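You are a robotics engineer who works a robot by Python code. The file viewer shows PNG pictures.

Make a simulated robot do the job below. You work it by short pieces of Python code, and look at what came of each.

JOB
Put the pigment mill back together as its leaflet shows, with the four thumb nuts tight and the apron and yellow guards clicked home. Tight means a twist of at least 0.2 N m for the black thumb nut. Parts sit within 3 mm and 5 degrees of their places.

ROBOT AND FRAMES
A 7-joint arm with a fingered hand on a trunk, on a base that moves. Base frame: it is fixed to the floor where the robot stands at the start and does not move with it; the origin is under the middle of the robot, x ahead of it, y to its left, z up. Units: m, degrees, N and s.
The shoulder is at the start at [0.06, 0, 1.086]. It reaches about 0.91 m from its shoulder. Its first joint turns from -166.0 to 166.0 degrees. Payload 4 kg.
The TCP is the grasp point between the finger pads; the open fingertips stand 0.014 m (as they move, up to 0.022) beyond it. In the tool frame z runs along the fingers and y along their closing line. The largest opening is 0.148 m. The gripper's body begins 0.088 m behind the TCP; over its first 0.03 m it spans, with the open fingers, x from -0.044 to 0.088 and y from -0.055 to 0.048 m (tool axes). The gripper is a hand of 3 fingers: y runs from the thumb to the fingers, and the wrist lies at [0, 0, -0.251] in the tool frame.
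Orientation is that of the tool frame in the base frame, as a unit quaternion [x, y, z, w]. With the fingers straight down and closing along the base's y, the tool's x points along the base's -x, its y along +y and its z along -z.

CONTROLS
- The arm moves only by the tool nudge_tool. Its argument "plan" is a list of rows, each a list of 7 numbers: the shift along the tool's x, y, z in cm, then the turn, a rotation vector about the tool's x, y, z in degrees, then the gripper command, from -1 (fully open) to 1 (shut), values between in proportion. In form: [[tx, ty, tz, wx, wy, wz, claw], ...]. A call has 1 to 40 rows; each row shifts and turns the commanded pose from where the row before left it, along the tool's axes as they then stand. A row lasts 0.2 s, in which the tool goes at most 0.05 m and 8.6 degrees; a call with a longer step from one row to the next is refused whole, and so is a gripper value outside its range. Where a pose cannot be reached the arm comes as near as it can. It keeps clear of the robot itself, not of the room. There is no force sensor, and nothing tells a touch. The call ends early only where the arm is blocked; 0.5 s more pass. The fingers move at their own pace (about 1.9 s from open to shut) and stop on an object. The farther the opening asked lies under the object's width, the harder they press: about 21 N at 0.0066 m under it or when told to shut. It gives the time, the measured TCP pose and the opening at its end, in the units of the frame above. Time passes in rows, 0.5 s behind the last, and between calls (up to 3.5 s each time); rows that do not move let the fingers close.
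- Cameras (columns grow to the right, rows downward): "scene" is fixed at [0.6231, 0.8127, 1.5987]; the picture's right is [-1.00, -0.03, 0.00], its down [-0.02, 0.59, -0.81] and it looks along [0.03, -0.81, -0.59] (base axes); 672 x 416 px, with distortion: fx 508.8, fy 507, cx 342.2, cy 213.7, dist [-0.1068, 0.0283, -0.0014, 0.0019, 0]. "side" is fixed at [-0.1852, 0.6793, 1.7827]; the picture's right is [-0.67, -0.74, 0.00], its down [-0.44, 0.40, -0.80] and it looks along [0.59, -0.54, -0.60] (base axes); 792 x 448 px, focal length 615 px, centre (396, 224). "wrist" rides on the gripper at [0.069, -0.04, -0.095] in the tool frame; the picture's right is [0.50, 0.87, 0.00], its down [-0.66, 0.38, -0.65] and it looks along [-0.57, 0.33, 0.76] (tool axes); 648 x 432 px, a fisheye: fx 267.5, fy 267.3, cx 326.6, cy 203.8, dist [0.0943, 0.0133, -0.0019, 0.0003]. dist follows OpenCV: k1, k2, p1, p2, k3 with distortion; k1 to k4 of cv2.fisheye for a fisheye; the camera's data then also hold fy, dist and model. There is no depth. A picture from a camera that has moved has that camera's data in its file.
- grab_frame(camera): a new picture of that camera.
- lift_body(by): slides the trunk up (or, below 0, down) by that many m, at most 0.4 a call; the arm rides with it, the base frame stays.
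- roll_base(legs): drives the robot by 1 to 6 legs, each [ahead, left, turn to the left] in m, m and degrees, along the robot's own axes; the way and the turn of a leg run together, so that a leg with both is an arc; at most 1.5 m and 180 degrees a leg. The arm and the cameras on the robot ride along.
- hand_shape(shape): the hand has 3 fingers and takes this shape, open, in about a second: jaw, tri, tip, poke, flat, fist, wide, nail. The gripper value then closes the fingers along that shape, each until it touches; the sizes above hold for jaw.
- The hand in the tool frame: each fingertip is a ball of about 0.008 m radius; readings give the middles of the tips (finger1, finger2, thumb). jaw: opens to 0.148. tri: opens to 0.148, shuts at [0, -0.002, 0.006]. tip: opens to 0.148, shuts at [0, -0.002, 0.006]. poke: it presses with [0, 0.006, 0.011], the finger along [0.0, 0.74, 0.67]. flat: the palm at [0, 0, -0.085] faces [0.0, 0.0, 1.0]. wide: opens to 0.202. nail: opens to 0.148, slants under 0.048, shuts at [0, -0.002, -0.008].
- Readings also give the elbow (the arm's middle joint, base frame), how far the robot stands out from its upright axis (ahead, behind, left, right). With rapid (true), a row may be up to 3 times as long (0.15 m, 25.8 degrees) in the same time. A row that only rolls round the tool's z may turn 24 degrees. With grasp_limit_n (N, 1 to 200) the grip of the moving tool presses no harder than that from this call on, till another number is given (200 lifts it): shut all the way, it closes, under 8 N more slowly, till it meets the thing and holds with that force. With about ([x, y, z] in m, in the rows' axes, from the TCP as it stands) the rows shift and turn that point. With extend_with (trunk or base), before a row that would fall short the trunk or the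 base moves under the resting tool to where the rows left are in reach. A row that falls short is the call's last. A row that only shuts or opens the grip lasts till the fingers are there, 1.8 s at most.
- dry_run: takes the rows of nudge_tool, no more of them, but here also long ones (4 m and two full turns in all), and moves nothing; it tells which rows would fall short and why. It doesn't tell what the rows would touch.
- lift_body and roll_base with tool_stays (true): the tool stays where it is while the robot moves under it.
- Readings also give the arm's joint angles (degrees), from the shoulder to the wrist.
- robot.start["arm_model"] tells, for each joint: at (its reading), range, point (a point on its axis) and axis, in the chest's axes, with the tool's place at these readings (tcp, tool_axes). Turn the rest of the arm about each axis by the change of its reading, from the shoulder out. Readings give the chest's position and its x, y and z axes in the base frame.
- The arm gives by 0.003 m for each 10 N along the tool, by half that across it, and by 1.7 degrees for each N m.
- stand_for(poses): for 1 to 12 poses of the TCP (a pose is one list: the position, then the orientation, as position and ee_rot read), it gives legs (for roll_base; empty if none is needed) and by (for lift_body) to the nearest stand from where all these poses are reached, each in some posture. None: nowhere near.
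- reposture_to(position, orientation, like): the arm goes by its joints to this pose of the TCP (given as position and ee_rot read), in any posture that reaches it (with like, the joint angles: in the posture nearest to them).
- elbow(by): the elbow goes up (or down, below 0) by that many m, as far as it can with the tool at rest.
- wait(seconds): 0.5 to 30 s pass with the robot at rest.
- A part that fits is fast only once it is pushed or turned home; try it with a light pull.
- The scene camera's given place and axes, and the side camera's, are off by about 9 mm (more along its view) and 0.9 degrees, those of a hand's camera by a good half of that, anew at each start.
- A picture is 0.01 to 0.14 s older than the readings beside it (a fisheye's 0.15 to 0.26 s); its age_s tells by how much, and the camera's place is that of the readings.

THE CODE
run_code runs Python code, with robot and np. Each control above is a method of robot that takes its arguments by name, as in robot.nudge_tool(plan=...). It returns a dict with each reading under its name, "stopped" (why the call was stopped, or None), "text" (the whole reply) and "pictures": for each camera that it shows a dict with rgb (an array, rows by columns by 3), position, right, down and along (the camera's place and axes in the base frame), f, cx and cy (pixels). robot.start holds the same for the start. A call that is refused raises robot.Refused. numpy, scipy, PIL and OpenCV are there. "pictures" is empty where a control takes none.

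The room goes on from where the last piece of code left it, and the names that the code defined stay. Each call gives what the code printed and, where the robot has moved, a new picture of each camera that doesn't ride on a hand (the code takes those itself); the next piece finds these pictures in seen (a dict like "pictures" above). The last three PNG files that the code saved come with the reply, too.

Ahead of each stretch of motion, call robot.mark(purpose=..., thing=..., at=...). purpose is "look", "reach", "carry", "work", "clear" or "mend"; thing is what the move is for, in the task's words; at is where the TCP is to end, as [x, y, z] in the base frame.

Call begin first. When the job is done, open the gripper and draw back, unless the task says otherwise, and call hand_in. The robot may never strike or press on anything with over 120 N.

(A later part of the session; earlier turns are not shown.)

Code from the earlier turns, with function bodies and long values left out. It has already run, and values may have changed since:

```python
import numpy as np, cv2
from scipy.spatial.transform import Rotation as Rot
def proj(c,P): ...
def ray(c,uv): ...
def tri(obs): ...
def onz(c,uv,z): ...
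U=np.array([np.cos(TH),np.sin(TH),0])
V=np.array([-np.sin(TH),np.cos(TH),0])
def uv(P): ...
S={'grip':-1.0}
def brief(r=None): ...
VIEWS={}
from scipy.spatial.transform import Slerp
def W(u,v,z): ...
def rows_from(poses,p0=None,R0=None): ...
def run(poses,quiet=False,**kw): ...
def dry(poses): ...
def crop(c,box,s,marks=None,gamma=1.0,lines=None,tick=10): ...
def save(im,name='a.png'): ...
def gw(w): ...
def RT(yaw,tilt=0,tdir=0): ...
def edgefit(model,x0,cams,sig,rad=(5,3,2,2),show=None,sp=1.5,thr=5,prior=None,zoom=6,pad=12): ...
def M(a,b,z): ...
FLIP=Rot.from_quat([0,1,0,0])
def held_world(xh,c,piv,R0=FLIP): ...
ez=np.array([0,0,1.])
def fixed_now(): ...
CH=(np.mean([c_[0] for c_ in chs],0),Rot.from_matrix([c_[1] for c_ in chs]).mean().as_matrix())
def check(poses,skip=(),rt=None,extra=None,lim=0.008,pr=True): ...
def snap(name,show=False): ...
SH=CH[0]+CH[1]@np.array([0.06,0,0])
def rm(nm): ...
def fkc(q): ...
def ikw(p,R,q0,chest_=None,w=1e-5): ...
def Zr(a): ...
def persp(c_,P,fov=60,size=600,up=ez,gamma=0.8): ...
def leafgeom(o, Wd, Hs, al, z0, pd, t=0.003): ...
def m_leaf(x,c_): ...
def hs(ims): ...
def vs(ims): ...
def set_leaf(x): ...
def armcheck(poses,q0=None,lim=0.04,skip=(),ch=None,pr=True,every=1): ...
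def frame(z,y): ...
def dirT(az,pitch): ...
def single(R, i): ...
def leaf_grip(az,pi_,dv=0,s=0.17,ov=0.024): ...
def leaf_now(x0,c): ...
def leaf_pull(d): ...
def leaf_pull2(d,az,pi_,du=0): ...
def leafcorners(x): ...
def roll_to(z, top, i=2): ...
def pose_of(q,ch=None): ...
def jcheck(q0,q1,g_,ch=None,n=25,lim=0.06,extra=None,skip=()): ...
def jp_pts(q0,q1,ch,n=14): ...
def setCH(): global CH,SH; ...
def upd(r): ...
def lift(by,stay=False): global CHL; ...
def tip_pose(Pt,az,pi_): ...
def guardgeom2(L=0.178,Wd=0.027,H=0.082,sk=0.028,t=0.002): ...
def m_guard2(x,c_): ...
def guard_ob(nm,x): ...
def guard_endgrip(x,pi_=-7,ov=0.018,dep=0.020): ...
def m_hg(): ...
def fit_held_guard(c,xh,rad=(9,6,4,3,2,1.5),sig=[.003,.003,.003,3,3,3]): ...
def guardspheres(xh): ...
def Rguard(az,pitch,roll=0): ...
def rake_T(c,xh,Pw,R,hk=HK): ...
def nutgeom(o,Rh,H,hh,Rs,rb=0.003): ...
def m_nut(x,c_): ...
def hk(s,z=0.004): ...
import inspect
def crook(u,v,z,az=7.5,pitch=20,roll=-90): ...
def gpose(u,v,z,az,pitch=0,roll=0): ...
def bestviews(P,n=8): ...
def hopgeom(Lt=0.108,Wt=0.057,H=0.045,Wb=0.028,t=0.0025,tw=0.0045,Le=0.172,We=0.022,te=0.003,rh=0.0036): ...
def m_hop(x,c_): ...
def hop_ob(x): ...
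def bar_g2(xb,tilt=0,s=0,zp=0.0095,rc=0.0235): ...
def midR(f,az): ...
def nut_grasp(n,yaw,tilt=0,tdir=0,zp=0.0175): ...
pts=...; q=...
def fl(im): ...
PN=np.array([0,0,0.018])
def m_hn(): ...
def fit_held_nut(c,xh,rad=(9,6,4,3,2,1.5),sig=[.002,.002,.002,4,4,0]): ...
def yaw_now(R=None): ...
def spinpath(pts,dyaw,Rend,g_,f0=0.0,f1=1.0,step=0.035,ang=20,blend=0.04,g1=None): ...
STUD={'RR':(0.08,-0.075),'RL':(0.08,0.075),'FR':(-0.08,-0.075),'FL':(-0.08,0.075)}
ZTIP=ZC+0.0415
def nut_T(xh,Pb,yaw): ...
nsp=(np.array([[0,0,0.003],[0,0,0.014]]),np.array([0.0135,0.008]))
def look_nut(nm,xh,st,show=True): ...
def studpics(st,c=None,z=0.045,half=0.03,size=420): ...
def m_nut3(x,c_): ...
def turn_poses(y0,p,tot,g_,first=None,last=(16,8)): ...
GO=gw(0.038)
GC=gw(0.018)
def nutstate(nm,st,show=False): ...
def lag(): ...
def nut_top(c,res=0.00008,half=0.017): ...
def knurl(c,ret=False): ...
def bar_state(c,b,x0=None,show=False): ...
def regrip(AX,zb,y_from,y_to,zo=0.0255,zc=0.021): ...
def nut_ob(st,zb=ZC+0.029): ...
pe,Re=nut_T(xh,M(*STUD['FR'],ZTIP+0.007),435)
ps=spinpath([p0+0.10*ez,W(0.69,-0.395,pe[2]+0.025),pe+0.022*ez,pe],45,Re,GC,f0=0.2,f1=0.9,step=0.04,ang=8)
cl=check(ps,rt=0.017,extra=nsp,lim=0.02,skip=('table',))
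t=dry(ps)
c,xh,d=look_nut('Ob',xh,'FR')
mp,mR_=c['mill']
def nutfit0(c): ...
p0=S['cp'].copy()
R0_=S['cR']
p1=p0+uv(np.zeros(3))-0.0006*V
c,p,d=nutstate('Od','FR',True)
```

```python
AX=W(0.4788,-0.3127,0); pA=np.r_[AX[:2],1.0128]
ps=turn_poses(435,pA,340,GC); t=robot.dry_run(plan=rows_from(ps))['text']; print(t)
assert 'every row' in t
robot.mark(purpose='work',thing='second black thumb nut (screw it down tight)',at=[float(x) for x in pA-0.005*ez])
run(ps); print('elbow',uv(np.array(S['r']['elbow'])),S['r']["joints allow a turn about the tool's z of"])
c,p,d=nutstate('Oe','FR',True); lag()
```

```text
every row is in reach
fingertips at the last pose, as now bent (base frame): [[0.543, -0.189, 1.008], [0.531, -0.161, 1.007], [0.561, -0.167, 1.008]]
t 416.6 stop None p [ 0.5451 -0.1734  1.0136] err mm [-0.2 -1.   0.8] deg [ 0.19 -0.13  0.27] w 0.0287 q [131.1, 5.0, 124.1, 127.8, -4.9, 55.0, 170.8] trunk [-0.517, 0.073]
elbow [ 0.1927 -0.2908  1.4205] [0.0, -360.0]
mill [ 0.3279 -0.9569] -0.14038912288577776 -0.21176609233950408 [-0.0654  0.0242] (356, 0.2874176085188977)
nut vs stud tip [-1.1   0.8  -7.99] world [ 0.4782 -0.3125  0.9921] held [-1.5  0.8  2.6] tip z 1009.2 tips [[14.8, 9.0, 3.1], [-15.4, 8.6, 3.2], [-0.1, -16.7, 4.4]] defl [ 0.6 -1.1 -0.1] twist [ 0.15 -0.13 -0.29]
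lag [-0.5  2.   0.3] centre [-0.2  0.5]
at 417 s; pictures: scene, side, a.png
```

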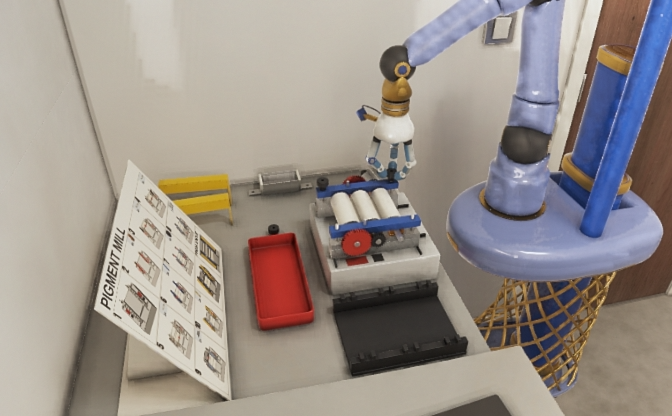

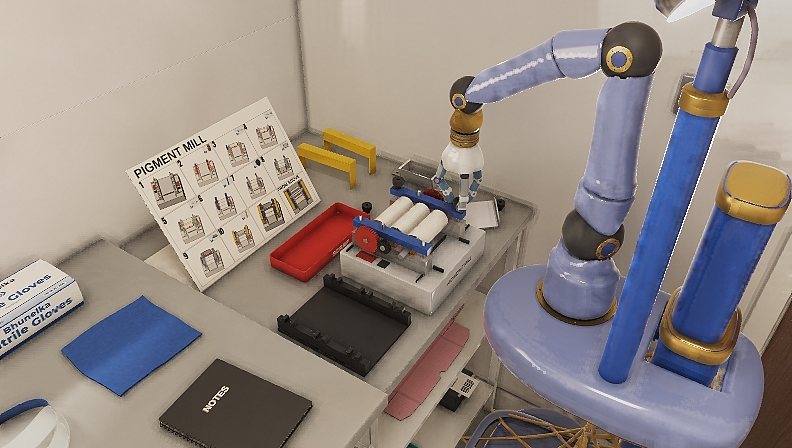

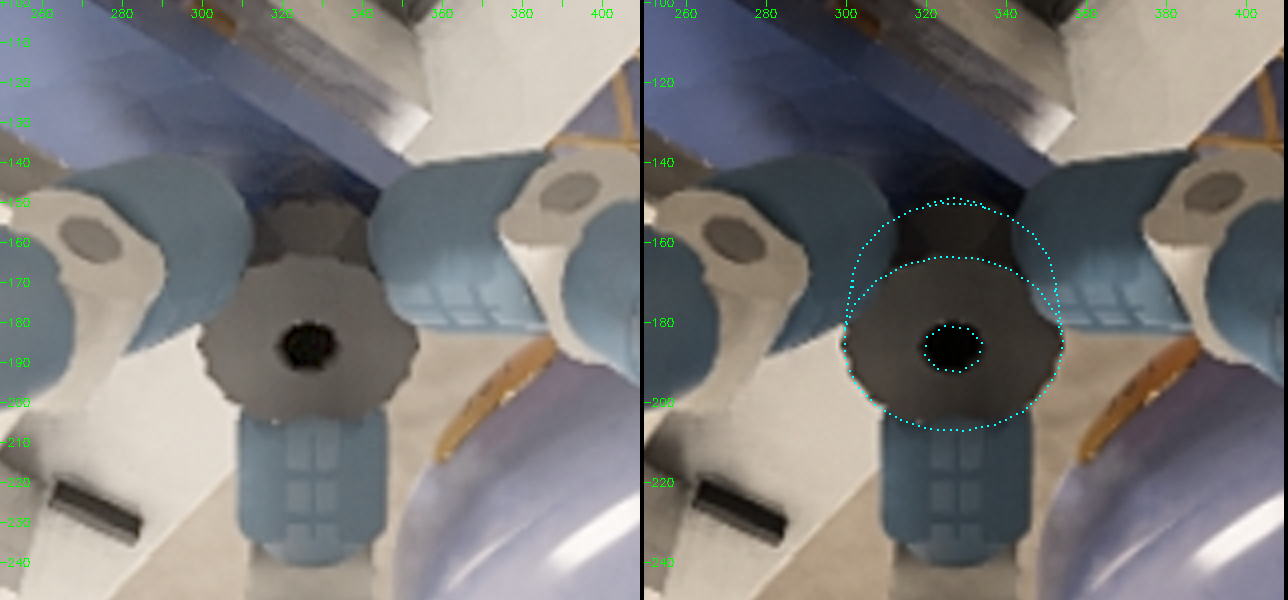

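```python
AX=W(0.4785,-0.3127,0); y=95; zb=0.9917
for k in range(3):
    ps,pC=regrip(AX,zb,y,435,zc=0.0205); ps+=turn_poses(435,pC,330,GC)
    t=robot.dry_run(plan=rows_from(ps))['text']; assert 'every row' in t,t
    ok=run(ps); y=105; zb-=0.00125; assert ok
    c,p,d=nutstate('Of%d'%k,'FR',k==2); lag()
x_=bar_state(c,-0.075)
```

```text
STOPPED t: 420.5
position: [0.5461, -0.1716, 1.017]
ee_rot: [-0.502, 0.865, 0.0, 0.0]
width: 0.0383
shape: jaw
fingertips: [[0.0225, 0.0126, 0.0067], [-0.0233, 0.0141, 0.0059], [-0.0005, -0.027, 0.0059]]
joint angles: [82.9, 59.3, 111.6, 127.5, -53.2, 86.5, -85.0]
elbow: [0.3835, -0.4565, 1.2671]
joints allow a turn about the tool's z of: [310.0, -100.0]
trunk travel left (down, up): [-0.517, 0.073]
robot x, y, heading: [0.1863, -0.2239, 15.8]
stands out: [0.417, 0.32, 0.321, 0.356]
chest position: [0.1838, -0.2219, 1.0813]
chest axes: [[0.9623, 0.272, -0.0001], [-0.272, 0.9623, -0.0005], [0.0, 0.0005, 1.0]]
stopped in row 18: the arm was blocked; the commanded pose is now the measured one
t 420.5 stop stopped in row 18: the arm was blocked; the commanded pose is now the measured one p [ 0.5461 -0.1716  1.017 ] err mm [1.1 0.9 4.8] deg [  0.     0.   -60.34] w 0.0383 q [82.9, 59.3, 111.6, 127.5, -53.2, 86.5, -85.0] trunk [-0.517, 0.073]
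Traceback (most recent call last):
  File "code257", line 6, in <module>
    ok=run(ps); y=105; zb-=0.00125; assert ok
                                           ^^
AssertionError
at 420 s; pictures: scene, side
```

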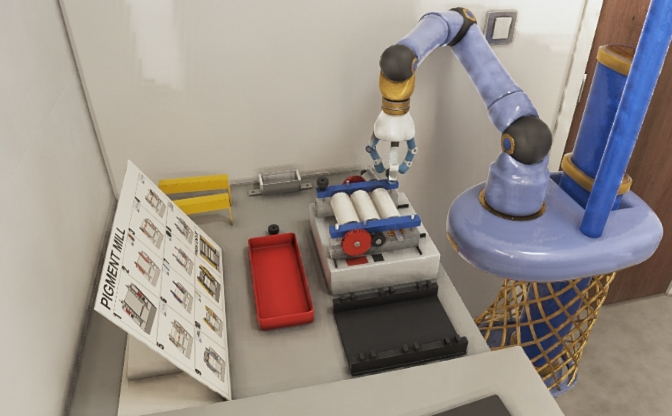

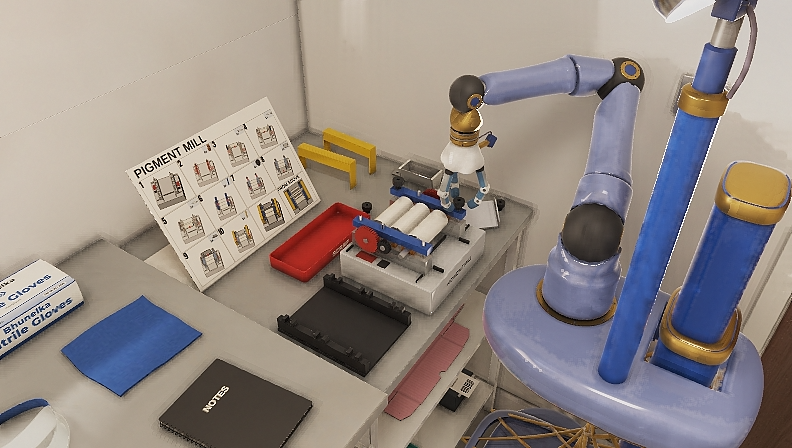

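```python
SC_,SD_=fixed_now()
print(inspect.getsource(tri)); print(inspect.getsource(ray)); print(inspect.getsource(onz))
print('elbow',uv(np.array(S['r']['elbow'])),'yaw',yaw_now(),S['grip'])
s0=robot.start['pictures']
save([crop(s0['scene'],(475,0,530,55),7),crop(SC_,(475,0,530,55),7),crop(s0['side'],(660,60,715,125),6),crop(SD_,(660,60,715,125),6)],'a.png')
d=ray(SC_,np.array([501.,28.])); o=SC_['position']; d=d[1] if isinstance(d,tuple) else d
for vv in (-0.60,-0.62,-0.64): t=(vv-uv(o)[1])/uv(d)[1]; P=o+t*d; print(vv,uv(P),proj(SD_,P))
q=np.array(S['r']['joint angles']); t_,R_,pts=fkc(q); Rc=Rot.from_matrix(CH[1]); pts=Rc.apply(pts)+CH[0]; print(np.round(uv(pts),3))
```

```text
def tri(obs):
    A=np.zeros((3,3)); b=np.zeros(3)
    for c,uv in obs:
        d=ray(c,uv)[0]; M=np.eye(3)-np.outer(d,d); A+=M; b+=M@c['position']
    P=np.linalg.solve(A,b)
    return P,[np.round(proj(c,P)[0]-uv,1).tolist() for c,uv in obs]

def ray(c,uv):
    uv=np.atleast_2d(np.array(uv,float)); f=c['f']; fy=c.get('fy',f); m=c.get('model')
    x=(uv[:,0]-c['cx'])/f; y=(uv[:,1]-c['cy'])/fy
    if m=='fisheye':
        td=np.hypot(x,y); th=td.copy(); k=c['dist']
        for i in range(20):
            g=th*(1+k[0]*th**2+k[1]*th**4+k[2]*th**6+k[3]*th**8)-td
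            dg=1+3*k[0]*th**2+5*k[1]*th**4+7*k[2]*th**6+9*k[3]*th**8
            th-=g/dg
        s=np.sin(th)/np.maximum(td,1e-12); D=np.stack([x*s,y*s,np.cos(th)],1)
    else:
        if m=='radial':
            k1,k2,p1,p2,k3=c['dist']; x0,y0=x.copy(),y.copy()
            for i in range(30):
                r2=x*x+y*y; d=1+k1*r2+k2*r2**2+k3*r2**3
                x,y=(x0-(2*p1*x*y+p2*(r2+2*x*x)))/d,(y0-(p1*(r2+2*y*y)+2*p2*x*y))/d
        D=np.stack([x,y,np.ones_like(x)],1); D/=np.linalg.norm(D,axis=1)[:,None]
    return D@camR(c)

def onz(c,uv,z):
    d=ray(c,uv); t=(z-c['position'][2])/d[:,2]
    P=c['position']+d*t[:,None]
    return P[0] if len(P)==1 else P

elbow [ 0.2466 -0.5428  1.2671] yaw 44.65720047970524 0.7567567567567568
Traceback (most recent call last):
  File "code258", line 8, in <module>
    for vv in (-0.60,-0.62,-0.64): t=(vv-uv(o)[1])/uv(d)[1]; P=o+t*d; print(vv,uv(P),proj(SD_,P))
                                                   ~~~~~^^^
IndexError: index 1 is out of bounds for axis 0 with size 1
at 420 s; pictures: a.png
```

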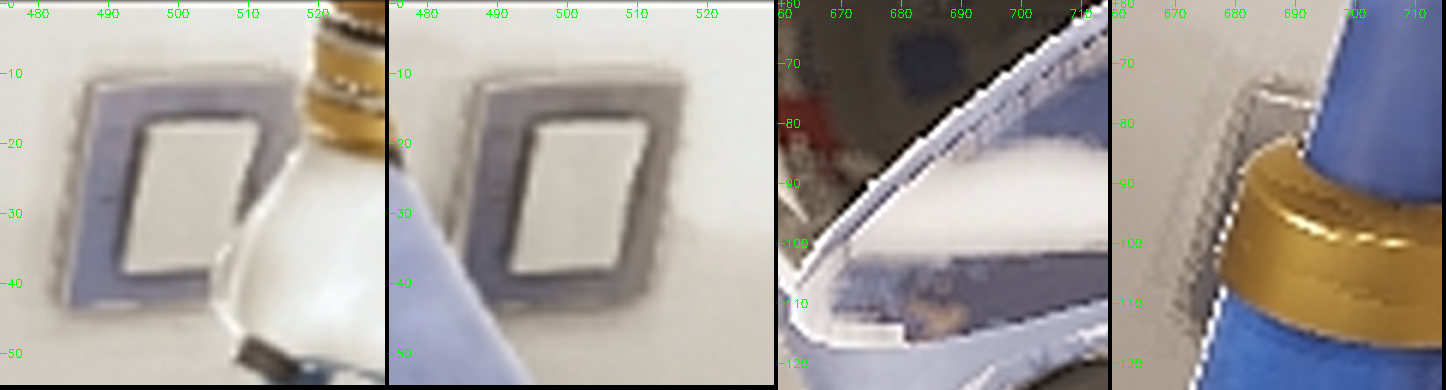

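```python
P,e=tri([(SC_,np.array([487.,11.5])),(SD_,np.array([683.5,75.]))]); print('switch corner',uv(P),e)
q=np.array(S['r']['joint angles']); t_,R_,pts=fkc(q); Rc=Rot.from_matrix(CH[1]); pts=Rc.apply(pts)+CH[0]; print(np.round(uv(pts),3))
c=snap('Og'); save([crop(c,(0,0,648,432),1.4,tick=100),crop(SD_,(560,20,720,180),4,tick=20)],'a.png')
print(inspect.getdoc(robot.elbow) if hasattr(robot,'elbow') else '')
```

```text
switch corner [ 0.1374 -0.6014  1.2824] [[0.1, 0.5], [0.1, -0.6]]
[[ 0.177 -0.265  0.919]
 [ 0.177 -0.265  1.081]
 [ 0.188 -0.351  1.132]
 [ 0.247 -0.541  1.264]
 [ 0.337 -0.48   1.28 ]
 [ 0.479 -0.313  1.267]
 [ 0.479 -0.313  1.197]]
None
at 420 s; pictures: a.png
```

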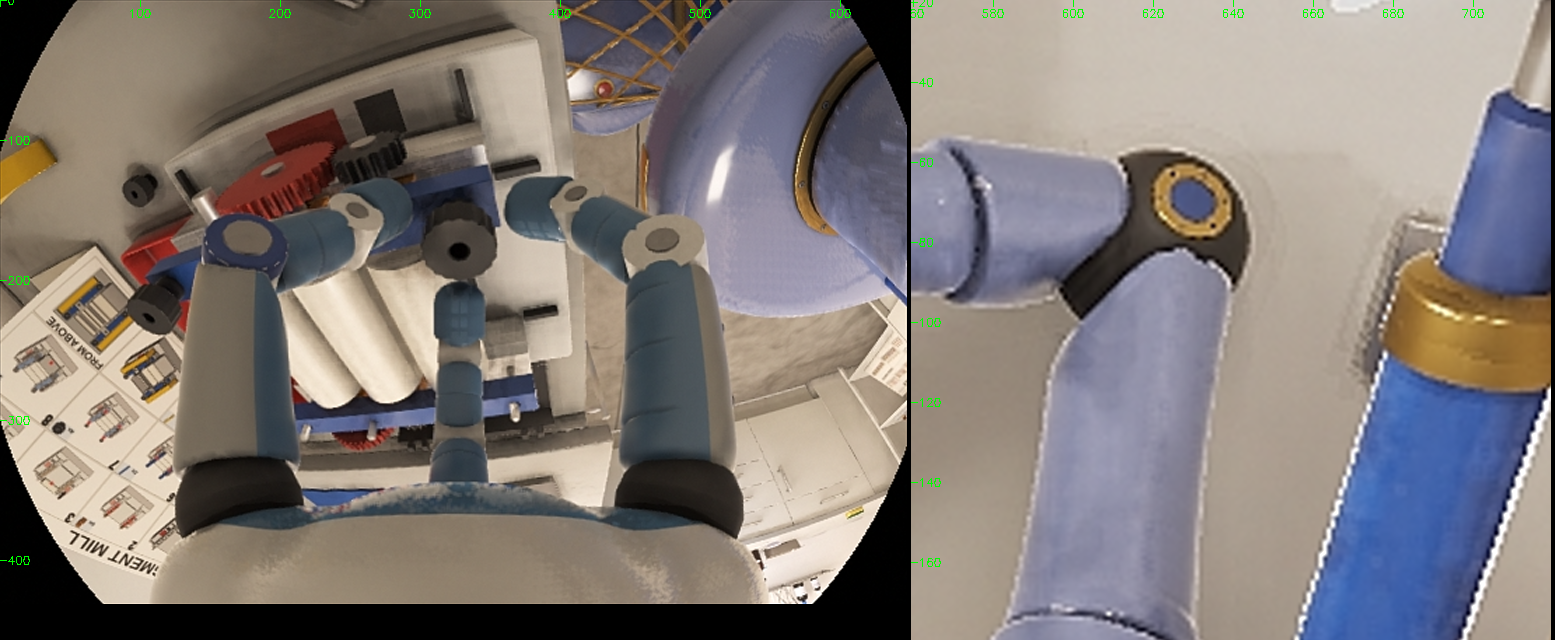

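```python
def simq(poses,q0=None,ch=None,start=None,sub=4):
    q=np.array(S['r']['joint angles']) if q0 is None else np.array(q0,float); pv=start or (S['cp'],S['cR']); Q=[];E=[];worst=0
    for p,R,g_ in poses:
        sl=Slerp([0,1],Rot.concatenate([pv[1],R]))
        for f in (np.arange(sub)+1)/sub:
            q,e,pts=ikw(pv[0]+(p-pv[0])*f,sl(f),q,ch,w=2e-5); worst=max(worst,e)
        pv=(p,R); Q.append(q); E.append(uv(pts[3]))
    return np.array(Q),np.array(E),worst
pO=np.r_[AX[:2],1.017]
Q,E,w_=simq(turn_poses(95,pO,-340,GO),[131.1,5.0,124.1,127.8,-4.9,55.0,170.8],start=(pO,RT(95))); print(np.round(Q[::2]),np.round(E[::2,1],3),w_)
Q,E,w_=simq(turn_poses(435,pO,340,GO),[93.3,35.9,105.0,127.7,-37.6,67.9,-133.7],start=(pO,RT(435))); print(np.round(Q[::3]),np.round(E[::3,1],3),w_)
for dz,du in ((0,0),(0.07,0),(0.07,-0.05),(0,-0.08),(0.07,-0.08)):
    ch=(CH[0]+dz*ez+du*U,CH[1]); q0,e,pts=ikw(pO,RT(275),np.array([8,5 if (dz or du) else -4,0,120,0,56,0.]),ch,w=1e-4); q0,e,pts=ikw(pO,RT(275),q0,ch)
    Q1,E1,w1=simq(turn_poses(275,pO,165,GO),q0,ch,start=(pO,RT(275)),sub=2); Q2,E2,w2=simq(turn_poses(275,pO,-165,GO),q0,ch,start=(pO,RT(275)),sub=2)
    print(dz,du,np.round(q0),np.round(Q1[-1]),np.round(Q2[-1]),np.round([E1[-1,1],E2[-1,1]],3),round(max(w1,w2)*1000,2))
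```

```text
[[ 130.    6.  124.  127.   -6.   56.  165.]
 [ 125.    7.  119.  127.   -8.   56.  128.]
 [ 115.   10.  112.  127.  -11.   57.   87.]
 [ 104.   19.  105.  127.  -21.   60.   52.]
 [  96.   31.  105.  127.  -34.   66.   21.]
 [  90.   44.  107.  127.  -44.   74.  -13.]
 [  85.   56.  111.  127.  -51.   84.  -49.]
 [  80.   66.  114.  127.  -56.   93.  -87.]
 [  77.   71.  116.  127.  -59.   98. -108.]] [-0.297 -0.303 -0.321 -0.37  -0.435 -0.491 -0.531 -0.555 -0.562] 1.5416115053342683e-06
[[  95.   33.  105.  127.  -35.   67. -128.]
 [ 106.   17.  106.  127.  -19.   59.  -85.]
 [ 122.    8.  117.  127.   -9.   56.  -29.]
 [ 131.    6.  125.  127.   -6.   56.   36.]
 [ 138.    5.  131.  127.   -5.   56.  102.]
 [ 143.    5.  136.  127.   -4.   56.  162.]] [-0.445 -0.357 -0.308 -0.296 -0.29  -0.286] 1.512008677018206e-06
0 0 [  8.  -3.  -1. 127.  -0.  56. -14.] [ 14.  -3.   5. 127.   0.  56. 151.] [ -51.   -6.  -57.  127.   -7.   56. -172.] [-0.266 -0.298] 0.1
0.07 0 [  9.   4.   0. 134.  -0.  42. -14.] [  0.   4.  -9. 134.   1.  42. 150.] [  55.    6.   48.  134.   -7.   42. -172.] [-0.271 -0.3  ] 0.05
0.07 -0.05 [  9.  11.   2. 124.  -1.  44. -12.] [-11.  12. -21. 124.   6.  45. 146.] [  31.   12.   25.  124.   -8.   45. -171.] [-0.257 -0.305] 0.0
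0 -0.08 [  9.   9.   1. 113.  -0.  58. -12.] [ -6.  10. -14. 113.   3.  58. 150.] [  32.   10.   27.  113.   -5.   58. -172.] [-0.265 -0.299] 0.01
0.07 -0.08 [  9.  16.   2. 118.  -1.  46. -11.] [-16.  17. -26. 118.  10.  47. 143.] [  35.   18.   32.  118.  -13.   47. -166.] [-0.245 -0.325] 0.0
at 420 s; pictures: none, as the robot has not moved
```

```python
S['grip']=GO
robot.mark(purpose='mend',thing='second black thumb nut (bring the elbow away from the wall)',at=[float(x) for x in S['cp']])
r=upd(robot.elbow(by=0.11)); print(r['stopped']); brief(); print('elbow',uv(np.array(S['r']['elbow'])))
```

```text
None
t 421.6 stop None p [ 0.546  -0.1715  1.0169] err mm [-0.1  0.1 -0.1] deg [ 0.   0.  -0.1] w 0.0383 q [94.8, 32.6, 104.9, 127.4, -34.7, 66.3, -106.1] trunk [-0.517, 0.073]
elbow [ 0.1977 -0.4422  1.3684]
at 422 s; pictures: scene, side
```

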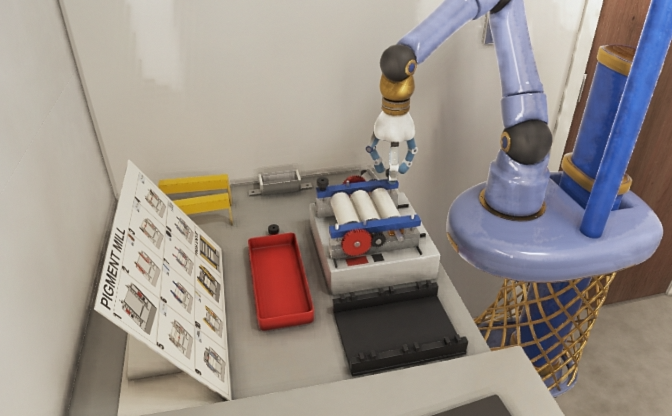

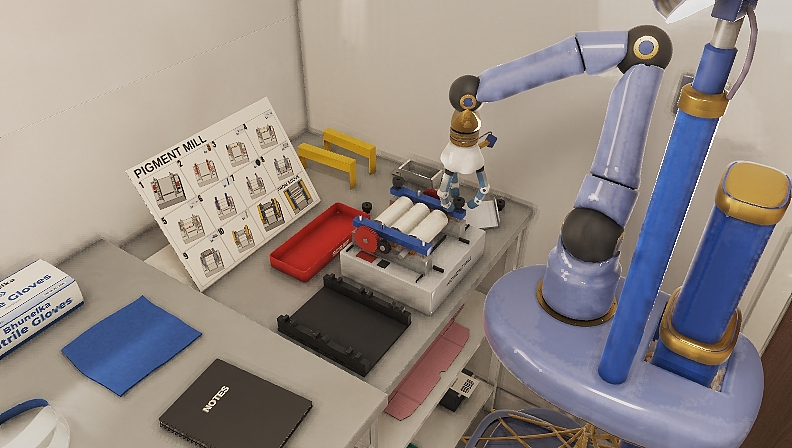

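```python
lift(0.068,True); print('elbow',uv(np.array(S['r']['elbow'])))
SH=np.r_[SH[:2],SH[2]+0.068] ; print(SH,CH[0])
r=upd(robot.elbow(by=0.10)); print(r['stopped']); brief(); print('elbow',uv(np.array(S['r']['elbow'])))
```

```text
t 423.2 stop None p [ 0.5464 -0.172   1.0169] err mm [ 0.3 -0.4 -0.1] deg [-0.06  0.1  -0.16] w 0.0383 q [84.8, 32.2, 89.8, 133.5, -41.0, 54.3, -102.5] trunk [-0.585, 0.005]
[0.1847, -0.2241, 1.1481] [ 0.1842 -0.2239  1.1477]
elbow [ 0.2283 -0.4396  1.4322]
[ 0.242  -0.2076  1.2157] [ 0.1842 -0.2239  1.1477]
None
t 424.4 stop None p [ 0.5466 -0.1714  1.0172] err mm [0.5 0.2 0.2] deg [0.1  0.06 0.  ] w 0.0383 q [68.7, 8.9, 62.9, 133.5, -11.5, 42.9, -132.0] trunk [-0.585, 0.005]
elbow [ 0.2322 -0.3181  1.4799]
at 424 s; pictures: scene, side
```

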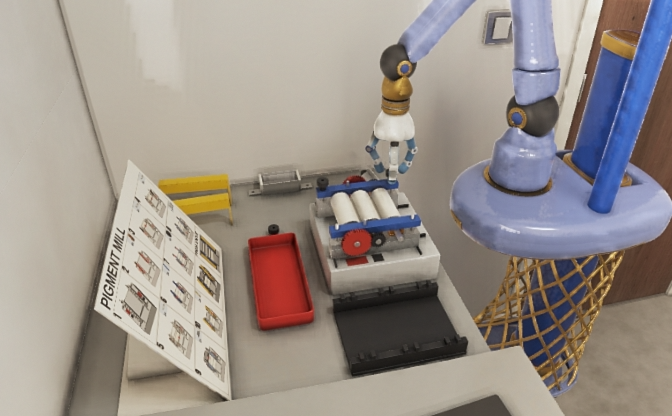

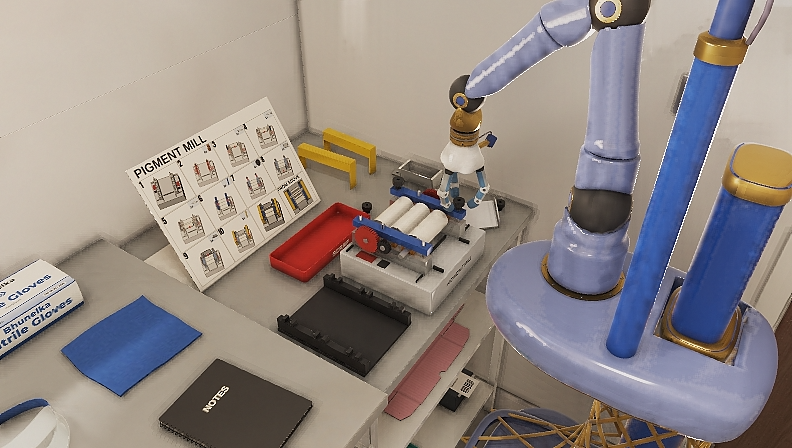

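```python
setCH(); print(SH,yaw_now())
y=yaw_now()+360; pC=np.r_[AX[:2],0.9917+0.0205]
ps=[(pC,RT(y),GC)]+turn_poses(y,pC,y-105,GC)
for k in range(3):
    a,pC=regrip(AX,0.9905-0.00125*k,105,425); ps+=a+turn_poses(425,pC,320,GC)
Q,E,w_=simq(ps,sub=2); i=np.argmin(E[:,1]); print(np.round(Q.min(0)),np.round(Q.max(0)),E[:,1].min(),E[:,1].max(),w_); print(np.round(Q[[14,32,47,65,80,-1]]))
```

```text
[ 0.2419 -0.2075  1.1478] 44.65720047970524
[  30.    5.   21.  134.  -12.   41. -155.] [ 68.   9.  63. 134.  -3.  43. 160.] -0.3190793883289115 -0.28533678459550516 3.145335451487802e-06
[[  37.    5.   29.  134.   -4.   42.  152.]
 [  68.    8.   62.  134.  -11.   43. -153.]
 [  38.    5.   30.  134.   -4.   41.  113.]
 [  61.    7.   54.  134.   -8.   42. -132.]
 [  39.    6.   31.  134.   -4.   41.   68.]
 [  30.    5.   21.  134.   -3.   41.  159.]]
at 424 s; pictures: none, as the robot has not moved
```

```python
robot.mark(purpose='work',thing='second black thumb nut (screw it down tight)',at=[float(x) for x in np.r_[AX[:2],1.008]])
y=yaw_now()+360; pC=np.r_[AX[:2],0.9917+0.0205]
ps=[((S['cp']+pC)/2,RT(y),gw(0.026)),(pC,RT(y),GC)]+turn_poses(y,pC,y-105,GC)
assert run(ps); tot=340+y-105
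c,p,d=nutstate('Oh','FR'); lag(); print('elbow',uv(np.array(S['r']['elbow'])))
zb=0.9905
for k in range(2):
    ps,pC=regrip(AX,zb,105,425,zc=0.0205); ps+=turn_poses(425,pC,320,GC)
    Q,E,w_=simq(ps,sub=2); assert E[:,1].min()>-0.40 and w_<0.0003
    assert run(ps); zb-=0.00115; tot+=320
    c,p,d=nutstate('Oi%d'%k,'FR',k==1); lag(); print('elbow',uv(np.array(S['r']['elbow'])),tot)
x_=bar_state(c,-0.075)
```

```text
t 428.3 stop None p [ 0.5455 -0.1739  1.0094] err mm [ 0.5 -1.4 -2.8] deg [ 0.09 -0.31 -0.5 ] w 0.0232 q [28.6, 5.1, 20.0, 134.3, -2.8, 40.6, 159.0] trunk [-0.585, 0.005]
mill [0.8753 0.2493] 0.00042156231921064435 -0.48444345333077676 [-0.1013  0.143 ] (332, 0.32494622385484484)
nut vs stud tip [-1.59  0.12 -8.99] world [ 0.4785 -0.3122  0.991 ] held [-1.9 -0.3  0.5] tip z 1004.4 tips [[13.6, 8.8, 5.2], [-17.4, 8.0, 5.2], [0.7, -17.8, 4.9]] defl [ 0.6 -1.3 -2.7] twist [0.22 0.15 0.45]
lag [0.6 2.4 7.7] centre [-1.7 -0.2]
elbow [ 0.2404 -0.2841  1.4822]
t 435.6 stop None p [ 0.5447 -0.1743  1.0098] err mm [-0.3 -1.8 -1.2] deg [ 0.14 -0.21 -0.44] w 0.0232 q [25.5, 5.1, 16.6, 134.4, -2.0, 40.5, 158.1] trunk [-0.585, 0.005]
mill [ 2.4751 -1.8858] -0.6459914064611851 3.498671236170933 [ 0.0763 -0.0303] (283, 0.39627454912183735)
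nut vs stud tip [ -1.33   1.22 -13.08] world [ 0.4794 -0.3124  0.9905] held [-1.  -1.4  0.8] tip z 1004.6 tips [[14.1, 7.6, 4.1], [-14.7, 7.8, 4.8], [0.7, -17.8, 4.9]] defl [ 0.1 -1.  -1.8] twist [ 0.27 -0.02  0.38]
lag [ 0.8 -1.6  3.6] centre [-0.4 -1. ]
elbow [ 0.2417 -0.2817  1.4822] 959.6572004797052
t 443.0 stop None p [ 0.5441 -0.1736  1.0079] err mm [-0.9 -1.1 -2. ] deg [ 0.26 -0.01 -0.19] w 0.0243 q [21.4, 5.3, 12.3, 134.4, -1.4, 40.5, 157.2] trunk [-0.585, 0.005]
mill [ 0.3046 -0.0017] -0.08182444585115933 -0.24498709143600997 [-0.3377  0.159 ] (338, 0.2713693403883032)
nut vs stud tip [ -1.59  -0.02 -10.95] world [ 0.4778 -0.3123  0.9897] held [-0.6 -1.2 -0.1] tip z 1003.2 tips [[14.1, 7.6, 4.1], [-16.2, 8.5, 4.4], [0.1, -18.9, 4.4]] defl [-1.5 -0.9 -2.3] twist [ 0.05 -0.23  0.13]
lag [-0.3 -3.1  4.6] centre [-1.3 -1.2]
elbow [ 0.2431 -0.2816  1.4813] 1279.6572004797054
mill [ 0.3187 -2.3672] -0.04601175737132057 -0.7340601716103068 [ 0.0274 -0.1979] (267, 0.18537810072745975)
mill [-1.1267 -0.0054] 0.0689498847899519 -0.13970589999373786 [ 0.0885 -0.0664] (270, 0.17795155713195954)
bar [-0.05  0.16 13.68] [-0.17  0.07 -0.  ] (333, 0.21462775642357715) front/rear height [np.float64(13.77), np.float64(13.59)]
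at 443 s; pictures: scene, side, a.png
```

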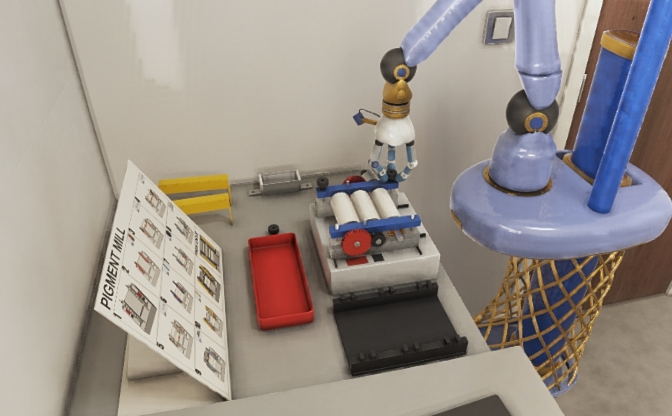

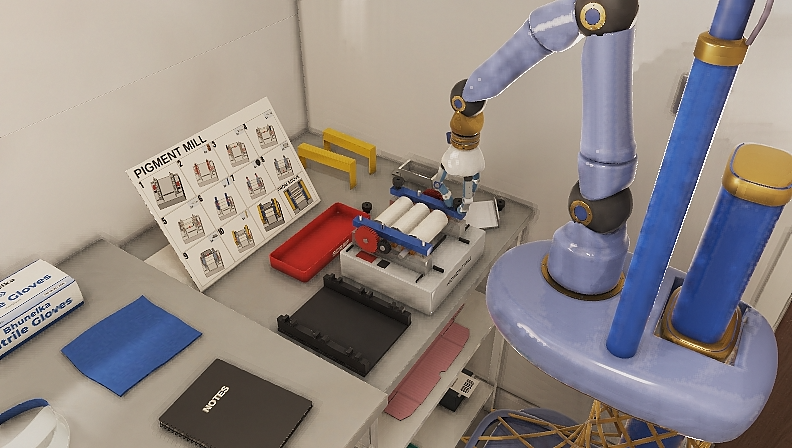

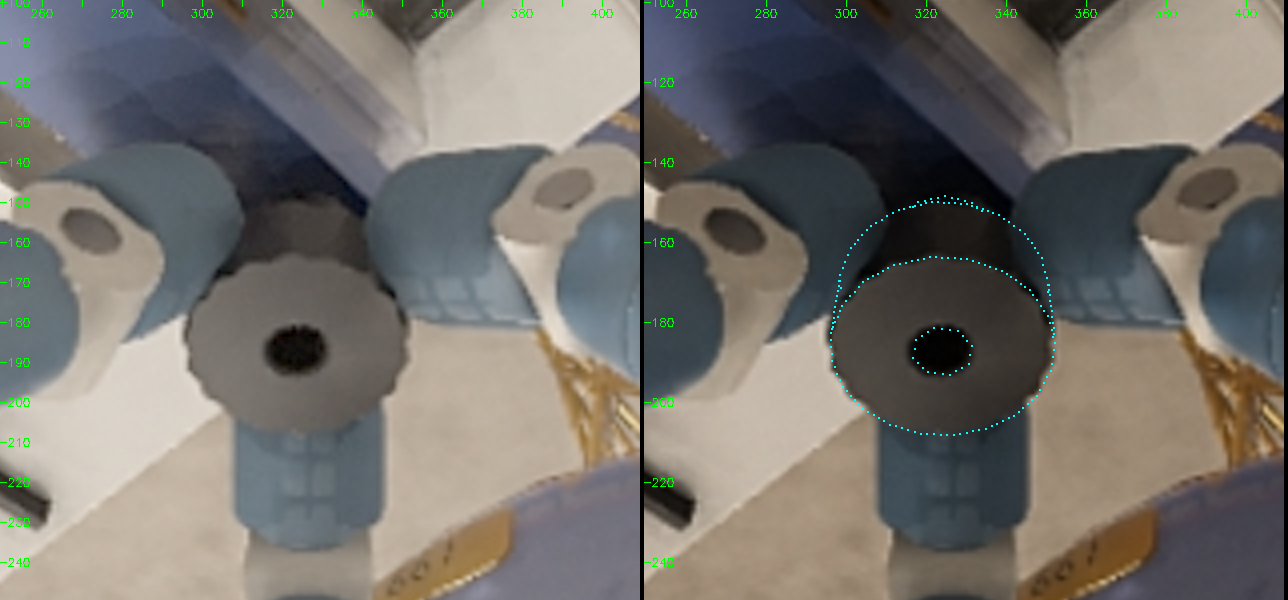

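```python
AX=W(0.4783,-0.3126,0)
ps,pC=regrip(AX,0.9886,105,425,zo=0.0275,zc=0.0230); ps+=turn_poses(425,pC,170,GC)
Q,E,w_=simq(ps,sub=2); assert E[:,1].min()>-0.40 and w_<0.0003
assert run(ps); y=255
c,p,d=nutstate('Oj','FR',True); lag()
```

```text
t 449.2 stop None p [ 0.546  -0.1704  1.0094] err mm [ 1.3  2.1 -2.2] deg [-0.08 -0.08 -0.28] w 0.0236 q [26.4, 5.1, 18.1, 134.2, -2.6, 40.9, 9.1] trunk [-0.584, 0.006]
mill [2.1588 0.8582] -1.830346990203708 1.0451195098546995 [ 0.3241 -0.0102] (258, 0.3413233895905977)
nut vs stud tip [  0.15  -1.91 -11.6 ] world [ 0.479  -0.3113  0.9892] held [ 0.3 -0.1  1.8] tip z 1004.0 tips [[15.2, 8.4, 4.8], [-14.4, 10.0, 5.4], [-0.8, -17.2, 4.8]] defl [ 0.4  1.2 -2.6] twist [-0.11 -0.1   0.33]
lag [-1.7 -4.5 -2.3] centre [-0.1  0.2]
at 449 s; pictures: scene, side, a.png
```

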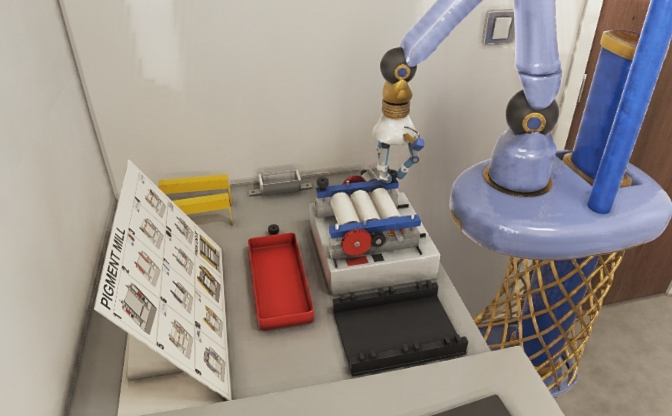

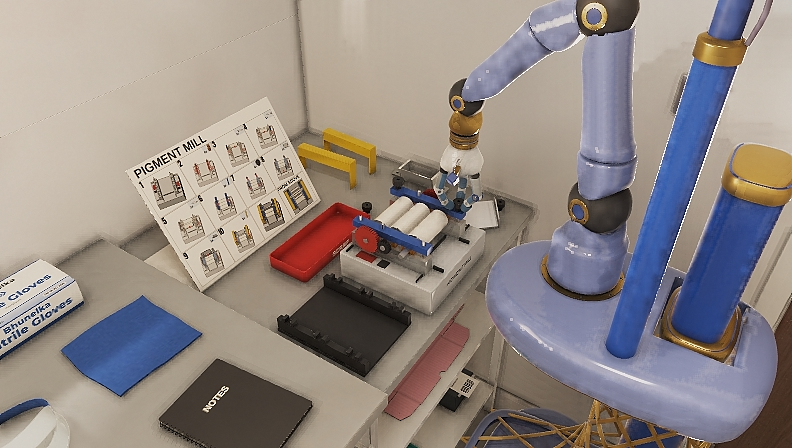

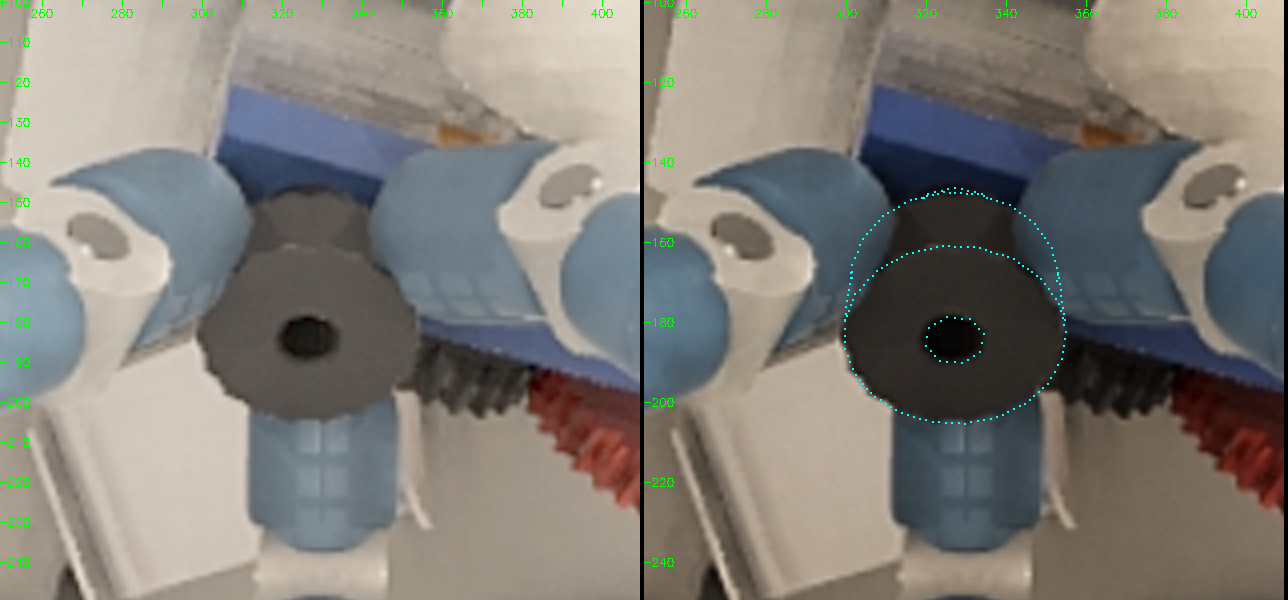

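```python
def more(a,n=1):
    global y
    k=int(np.ceil(a/15)); ps=[(S['cp'].copy(),RT(y-a*(i+1)/k),S['grip']) for i in range(k)]; y-=a; return run(ps+[ps[-1]]*n)
more(60)
c,p,d=nutstate('Ok','FR',True); lag(); x_=bar_state(c,-0.075)
```

```text
t 450.5 stop None p [ 0.5455 -0.1728  1.011 ] err mm [ 0.8 -0.3 -0.6] deg [-0.16 -0.28 -0.11] w 0.0233 q [21.6, 4.9, 12.9, 134.2, -1.8, 40.7, 68.0] trunk [-0.584, 0.006]
mill [-1.7305  0.105 ] -0.050292099181212135 -1.4390027189396009 [-0.0403 -0.4031] (150, 0.1172011148827262)
nut vs stud tip [ 1.79  0.7  -8.15] world [ 0.4788 -0.3117  0.9901] held [ 0.1 -1.1  2.2] tip z 1005.6 tips [[15.2, 8.2, 3.9], [-15.2, 8.6, 5.4], [-0.1, -18.2, 4.8]] defl [ 0.7 -0.  -1.3] twist [-0.21  0.22  0.16]
lag [-0.2 -1.3  0.1] centre [-0.1 -0.6]
mill [ 0.3226 -2.4275] -0.04139202307527645 -0.754051758738167 [ 0.0325 -0.2012] (268, 0.1930755203009043)
mill [-1.3026  0.032 ] 0.04518910861051029 0.14063620625832526 [ 0.0257 -0.0656] (269, 0.1687742646537706)
bar [ 0.03  0.28 13.57] [-0.18 -0.12 -0.04] (345, 0.20593808187576246) front/rear height [np.float64(13.41), np.float64(13.73)]
at 451 s; pictures: scene, side, a.png
```

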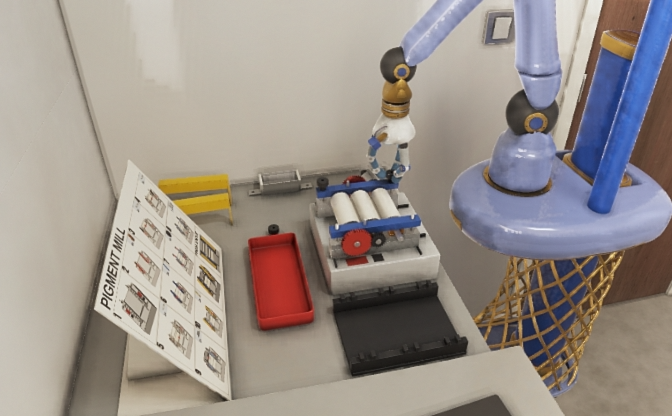

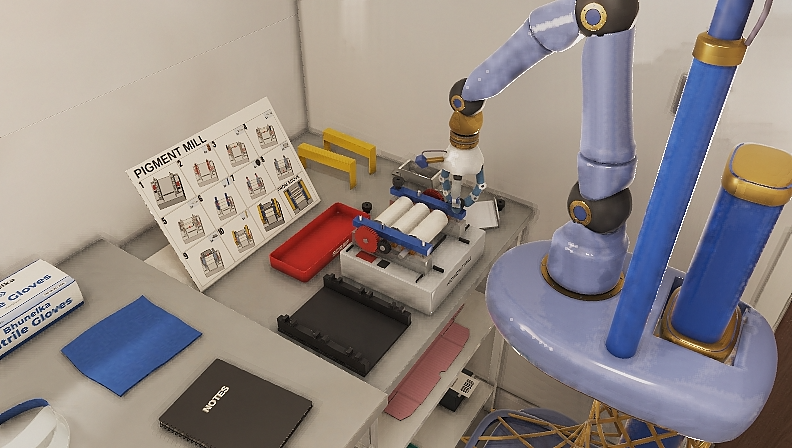

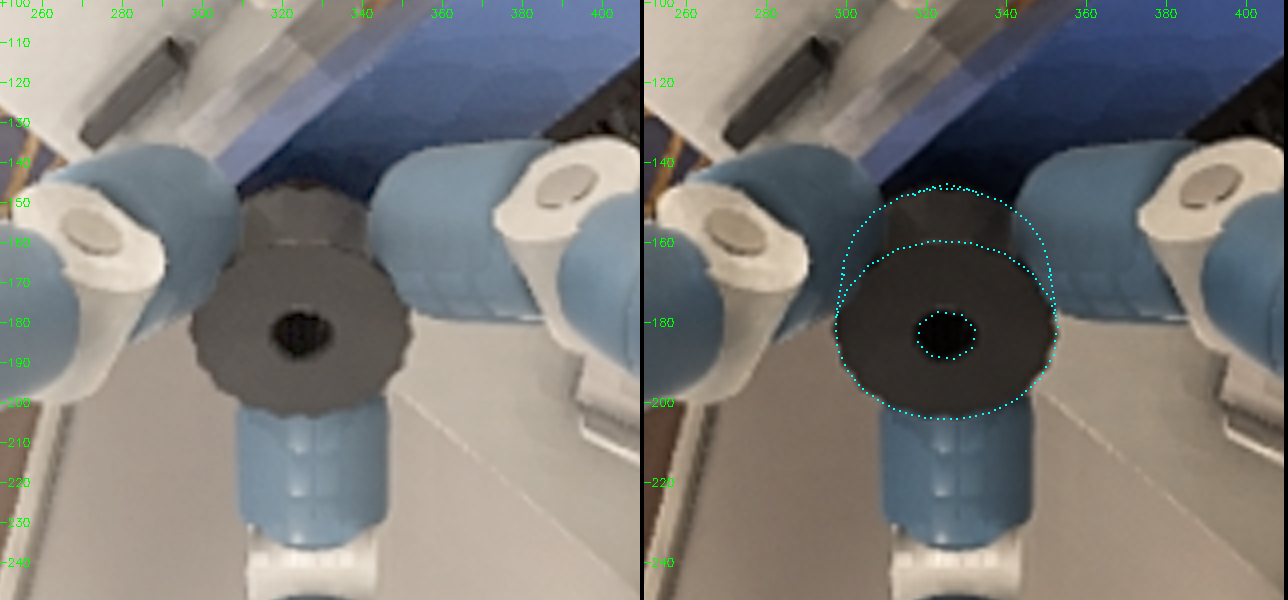

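```python
more(45)
c,p,d=nutstate('Ol','FR',True); lag(); x_=bar_state(c,-0.075)
```

```text
t 451.6 stop None p [ 0.5453 -0.1735  1.0107] err mm [ 0.6 -1.  -0.9] deg [-0.   -0.   -0.08] w 0.0239 q [18.2, 5.0, 9.1, 134.1, -1.0, 40.9, 111.9] trunk [-0.584, 0.006]
mill [-0.5575 -0.2929] -0.5138740268670374 0.8275187447754372 [-0.2125 -0.2287] (290, 0.32228759370455395)
nut vs stud tip [  0.5   -0.38 -11.99] world [ 0.4782 -0.3124  0.989 ] held [-0.9 -1.   3.1] tip z 1005.2 tips [[14.0, 7.6, 4.4], [-15.2, 8.6, 5.4], [-0.1, -18.2, 4.8]] defl [ 0.5 -1.  -1.5] twist [0.09 0.02 0.13]
lag [-0.  -3.9  2.7] centre [-0.9 -1. ]
mill [ 0.3697 -2.3452] -0.04676032818313269 -0.6651107962163384 [ 0.0398 -0.2115] (263, 0.1854123426887584)
mill [-1.1461 -0.0488] 0.055601792628954816 -0.1146270425747114 [ 0.0852 -0.0735] (268, 0.1774468475215123)
bar [-0.14  0.16 13.69] [-0.27  0.01  0.  ] (343, 0.21174595705618768) front/rear height [np.float64(13.7), np.float64(13.68)]
at 452 s; pictures: scene, side, a.png
```

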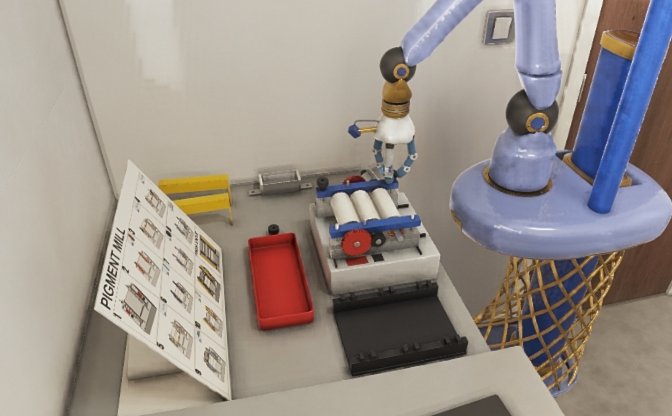

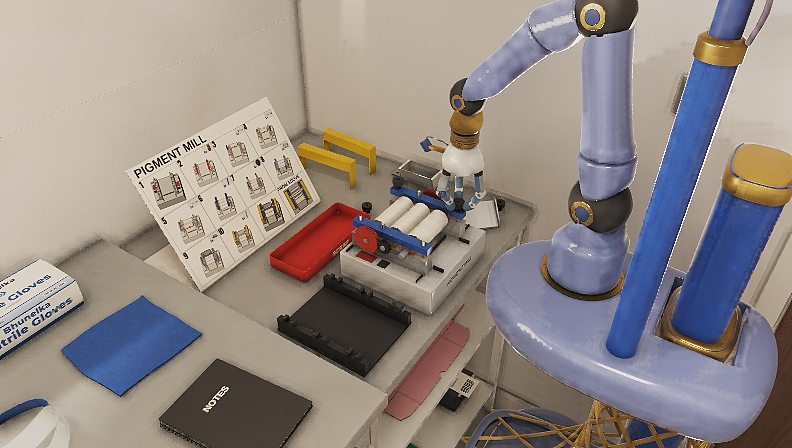

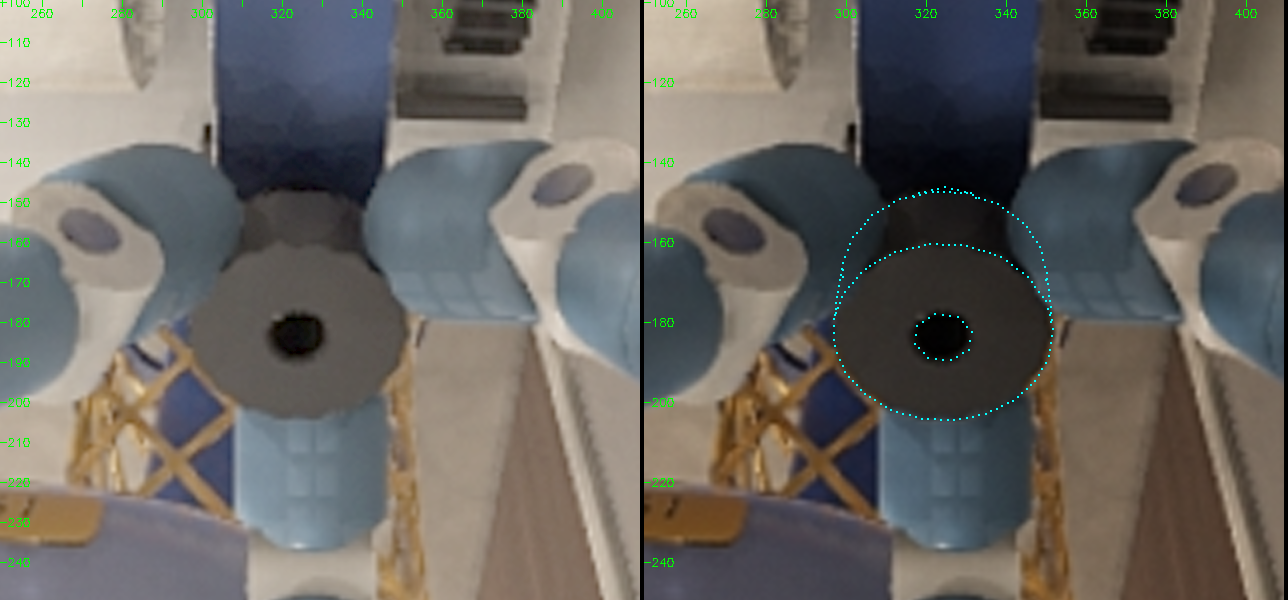

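```python
def enh(c,box=(292,140,360,212),s=7,lo=None,hi=None):
    im=crop(c,box,s,tick=1000).astype(np.float32).mean(2); m=np.median(c['rgb'][175:180,310:316]); return np.repeat(np.clip((im-0.3*m)/(1.25*m)*255,0,255).astype(np.uint8)[...,None],3,2)
save(vs([hs([enh(VIEWS[k]) for k in ('Oj','Ok','Ol')]),hs([enh(VIEWS[k]) for k in ('Ob','Od','Oe')])]),'a.png')
for k in ('Ob','Oc','Od','Oe','Oh','Oi0','Oi1','Oj','Ok','Ol'): print(k,end=' '); knurl(VIEWS[k])
```

```text
Ob knurl amp 0.092 others 0.163 phase in hand 18.1 in world 13.1 yaw 75.0
Oc knurl amp 0.086 others 0.165 phase in hand 18.4 in world 13.4 yaw 75.0
Od knurl amp 0.157 others 0.162 phase in hand 17.7 in world 12.8 yaw 75.1
Oe knurl amp 0.117 others 0.135 phase in hand 18.2 in world 13.4 yaw 95.3
Oh knurl amp 0.172 others 0.119 phase in hand 14.3 in world 18.8 yaw 104.6
Oi0 knurl amp 0.17 others 0.113 phase in hand 4.6 in world 9.2 yaw 104.6
Oi1 knurl amp 0.2 others 0.186 phase in hand 13.7 in world 18.6 yaw 104.9
Oj knurl amp 0.154 others 0.076 phase in hand 18.3 in world 13.0 yaw 254.7
Ok knurl amp 0.209 others 0.09 phase in hand 18.5 in world 13.3 yaw 194.8
Ol knurl amp 0.073 others 0.129 phase in hand 2.7 in world 12.6 yaw 149.9
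at 452 s; pictures: a.png
```

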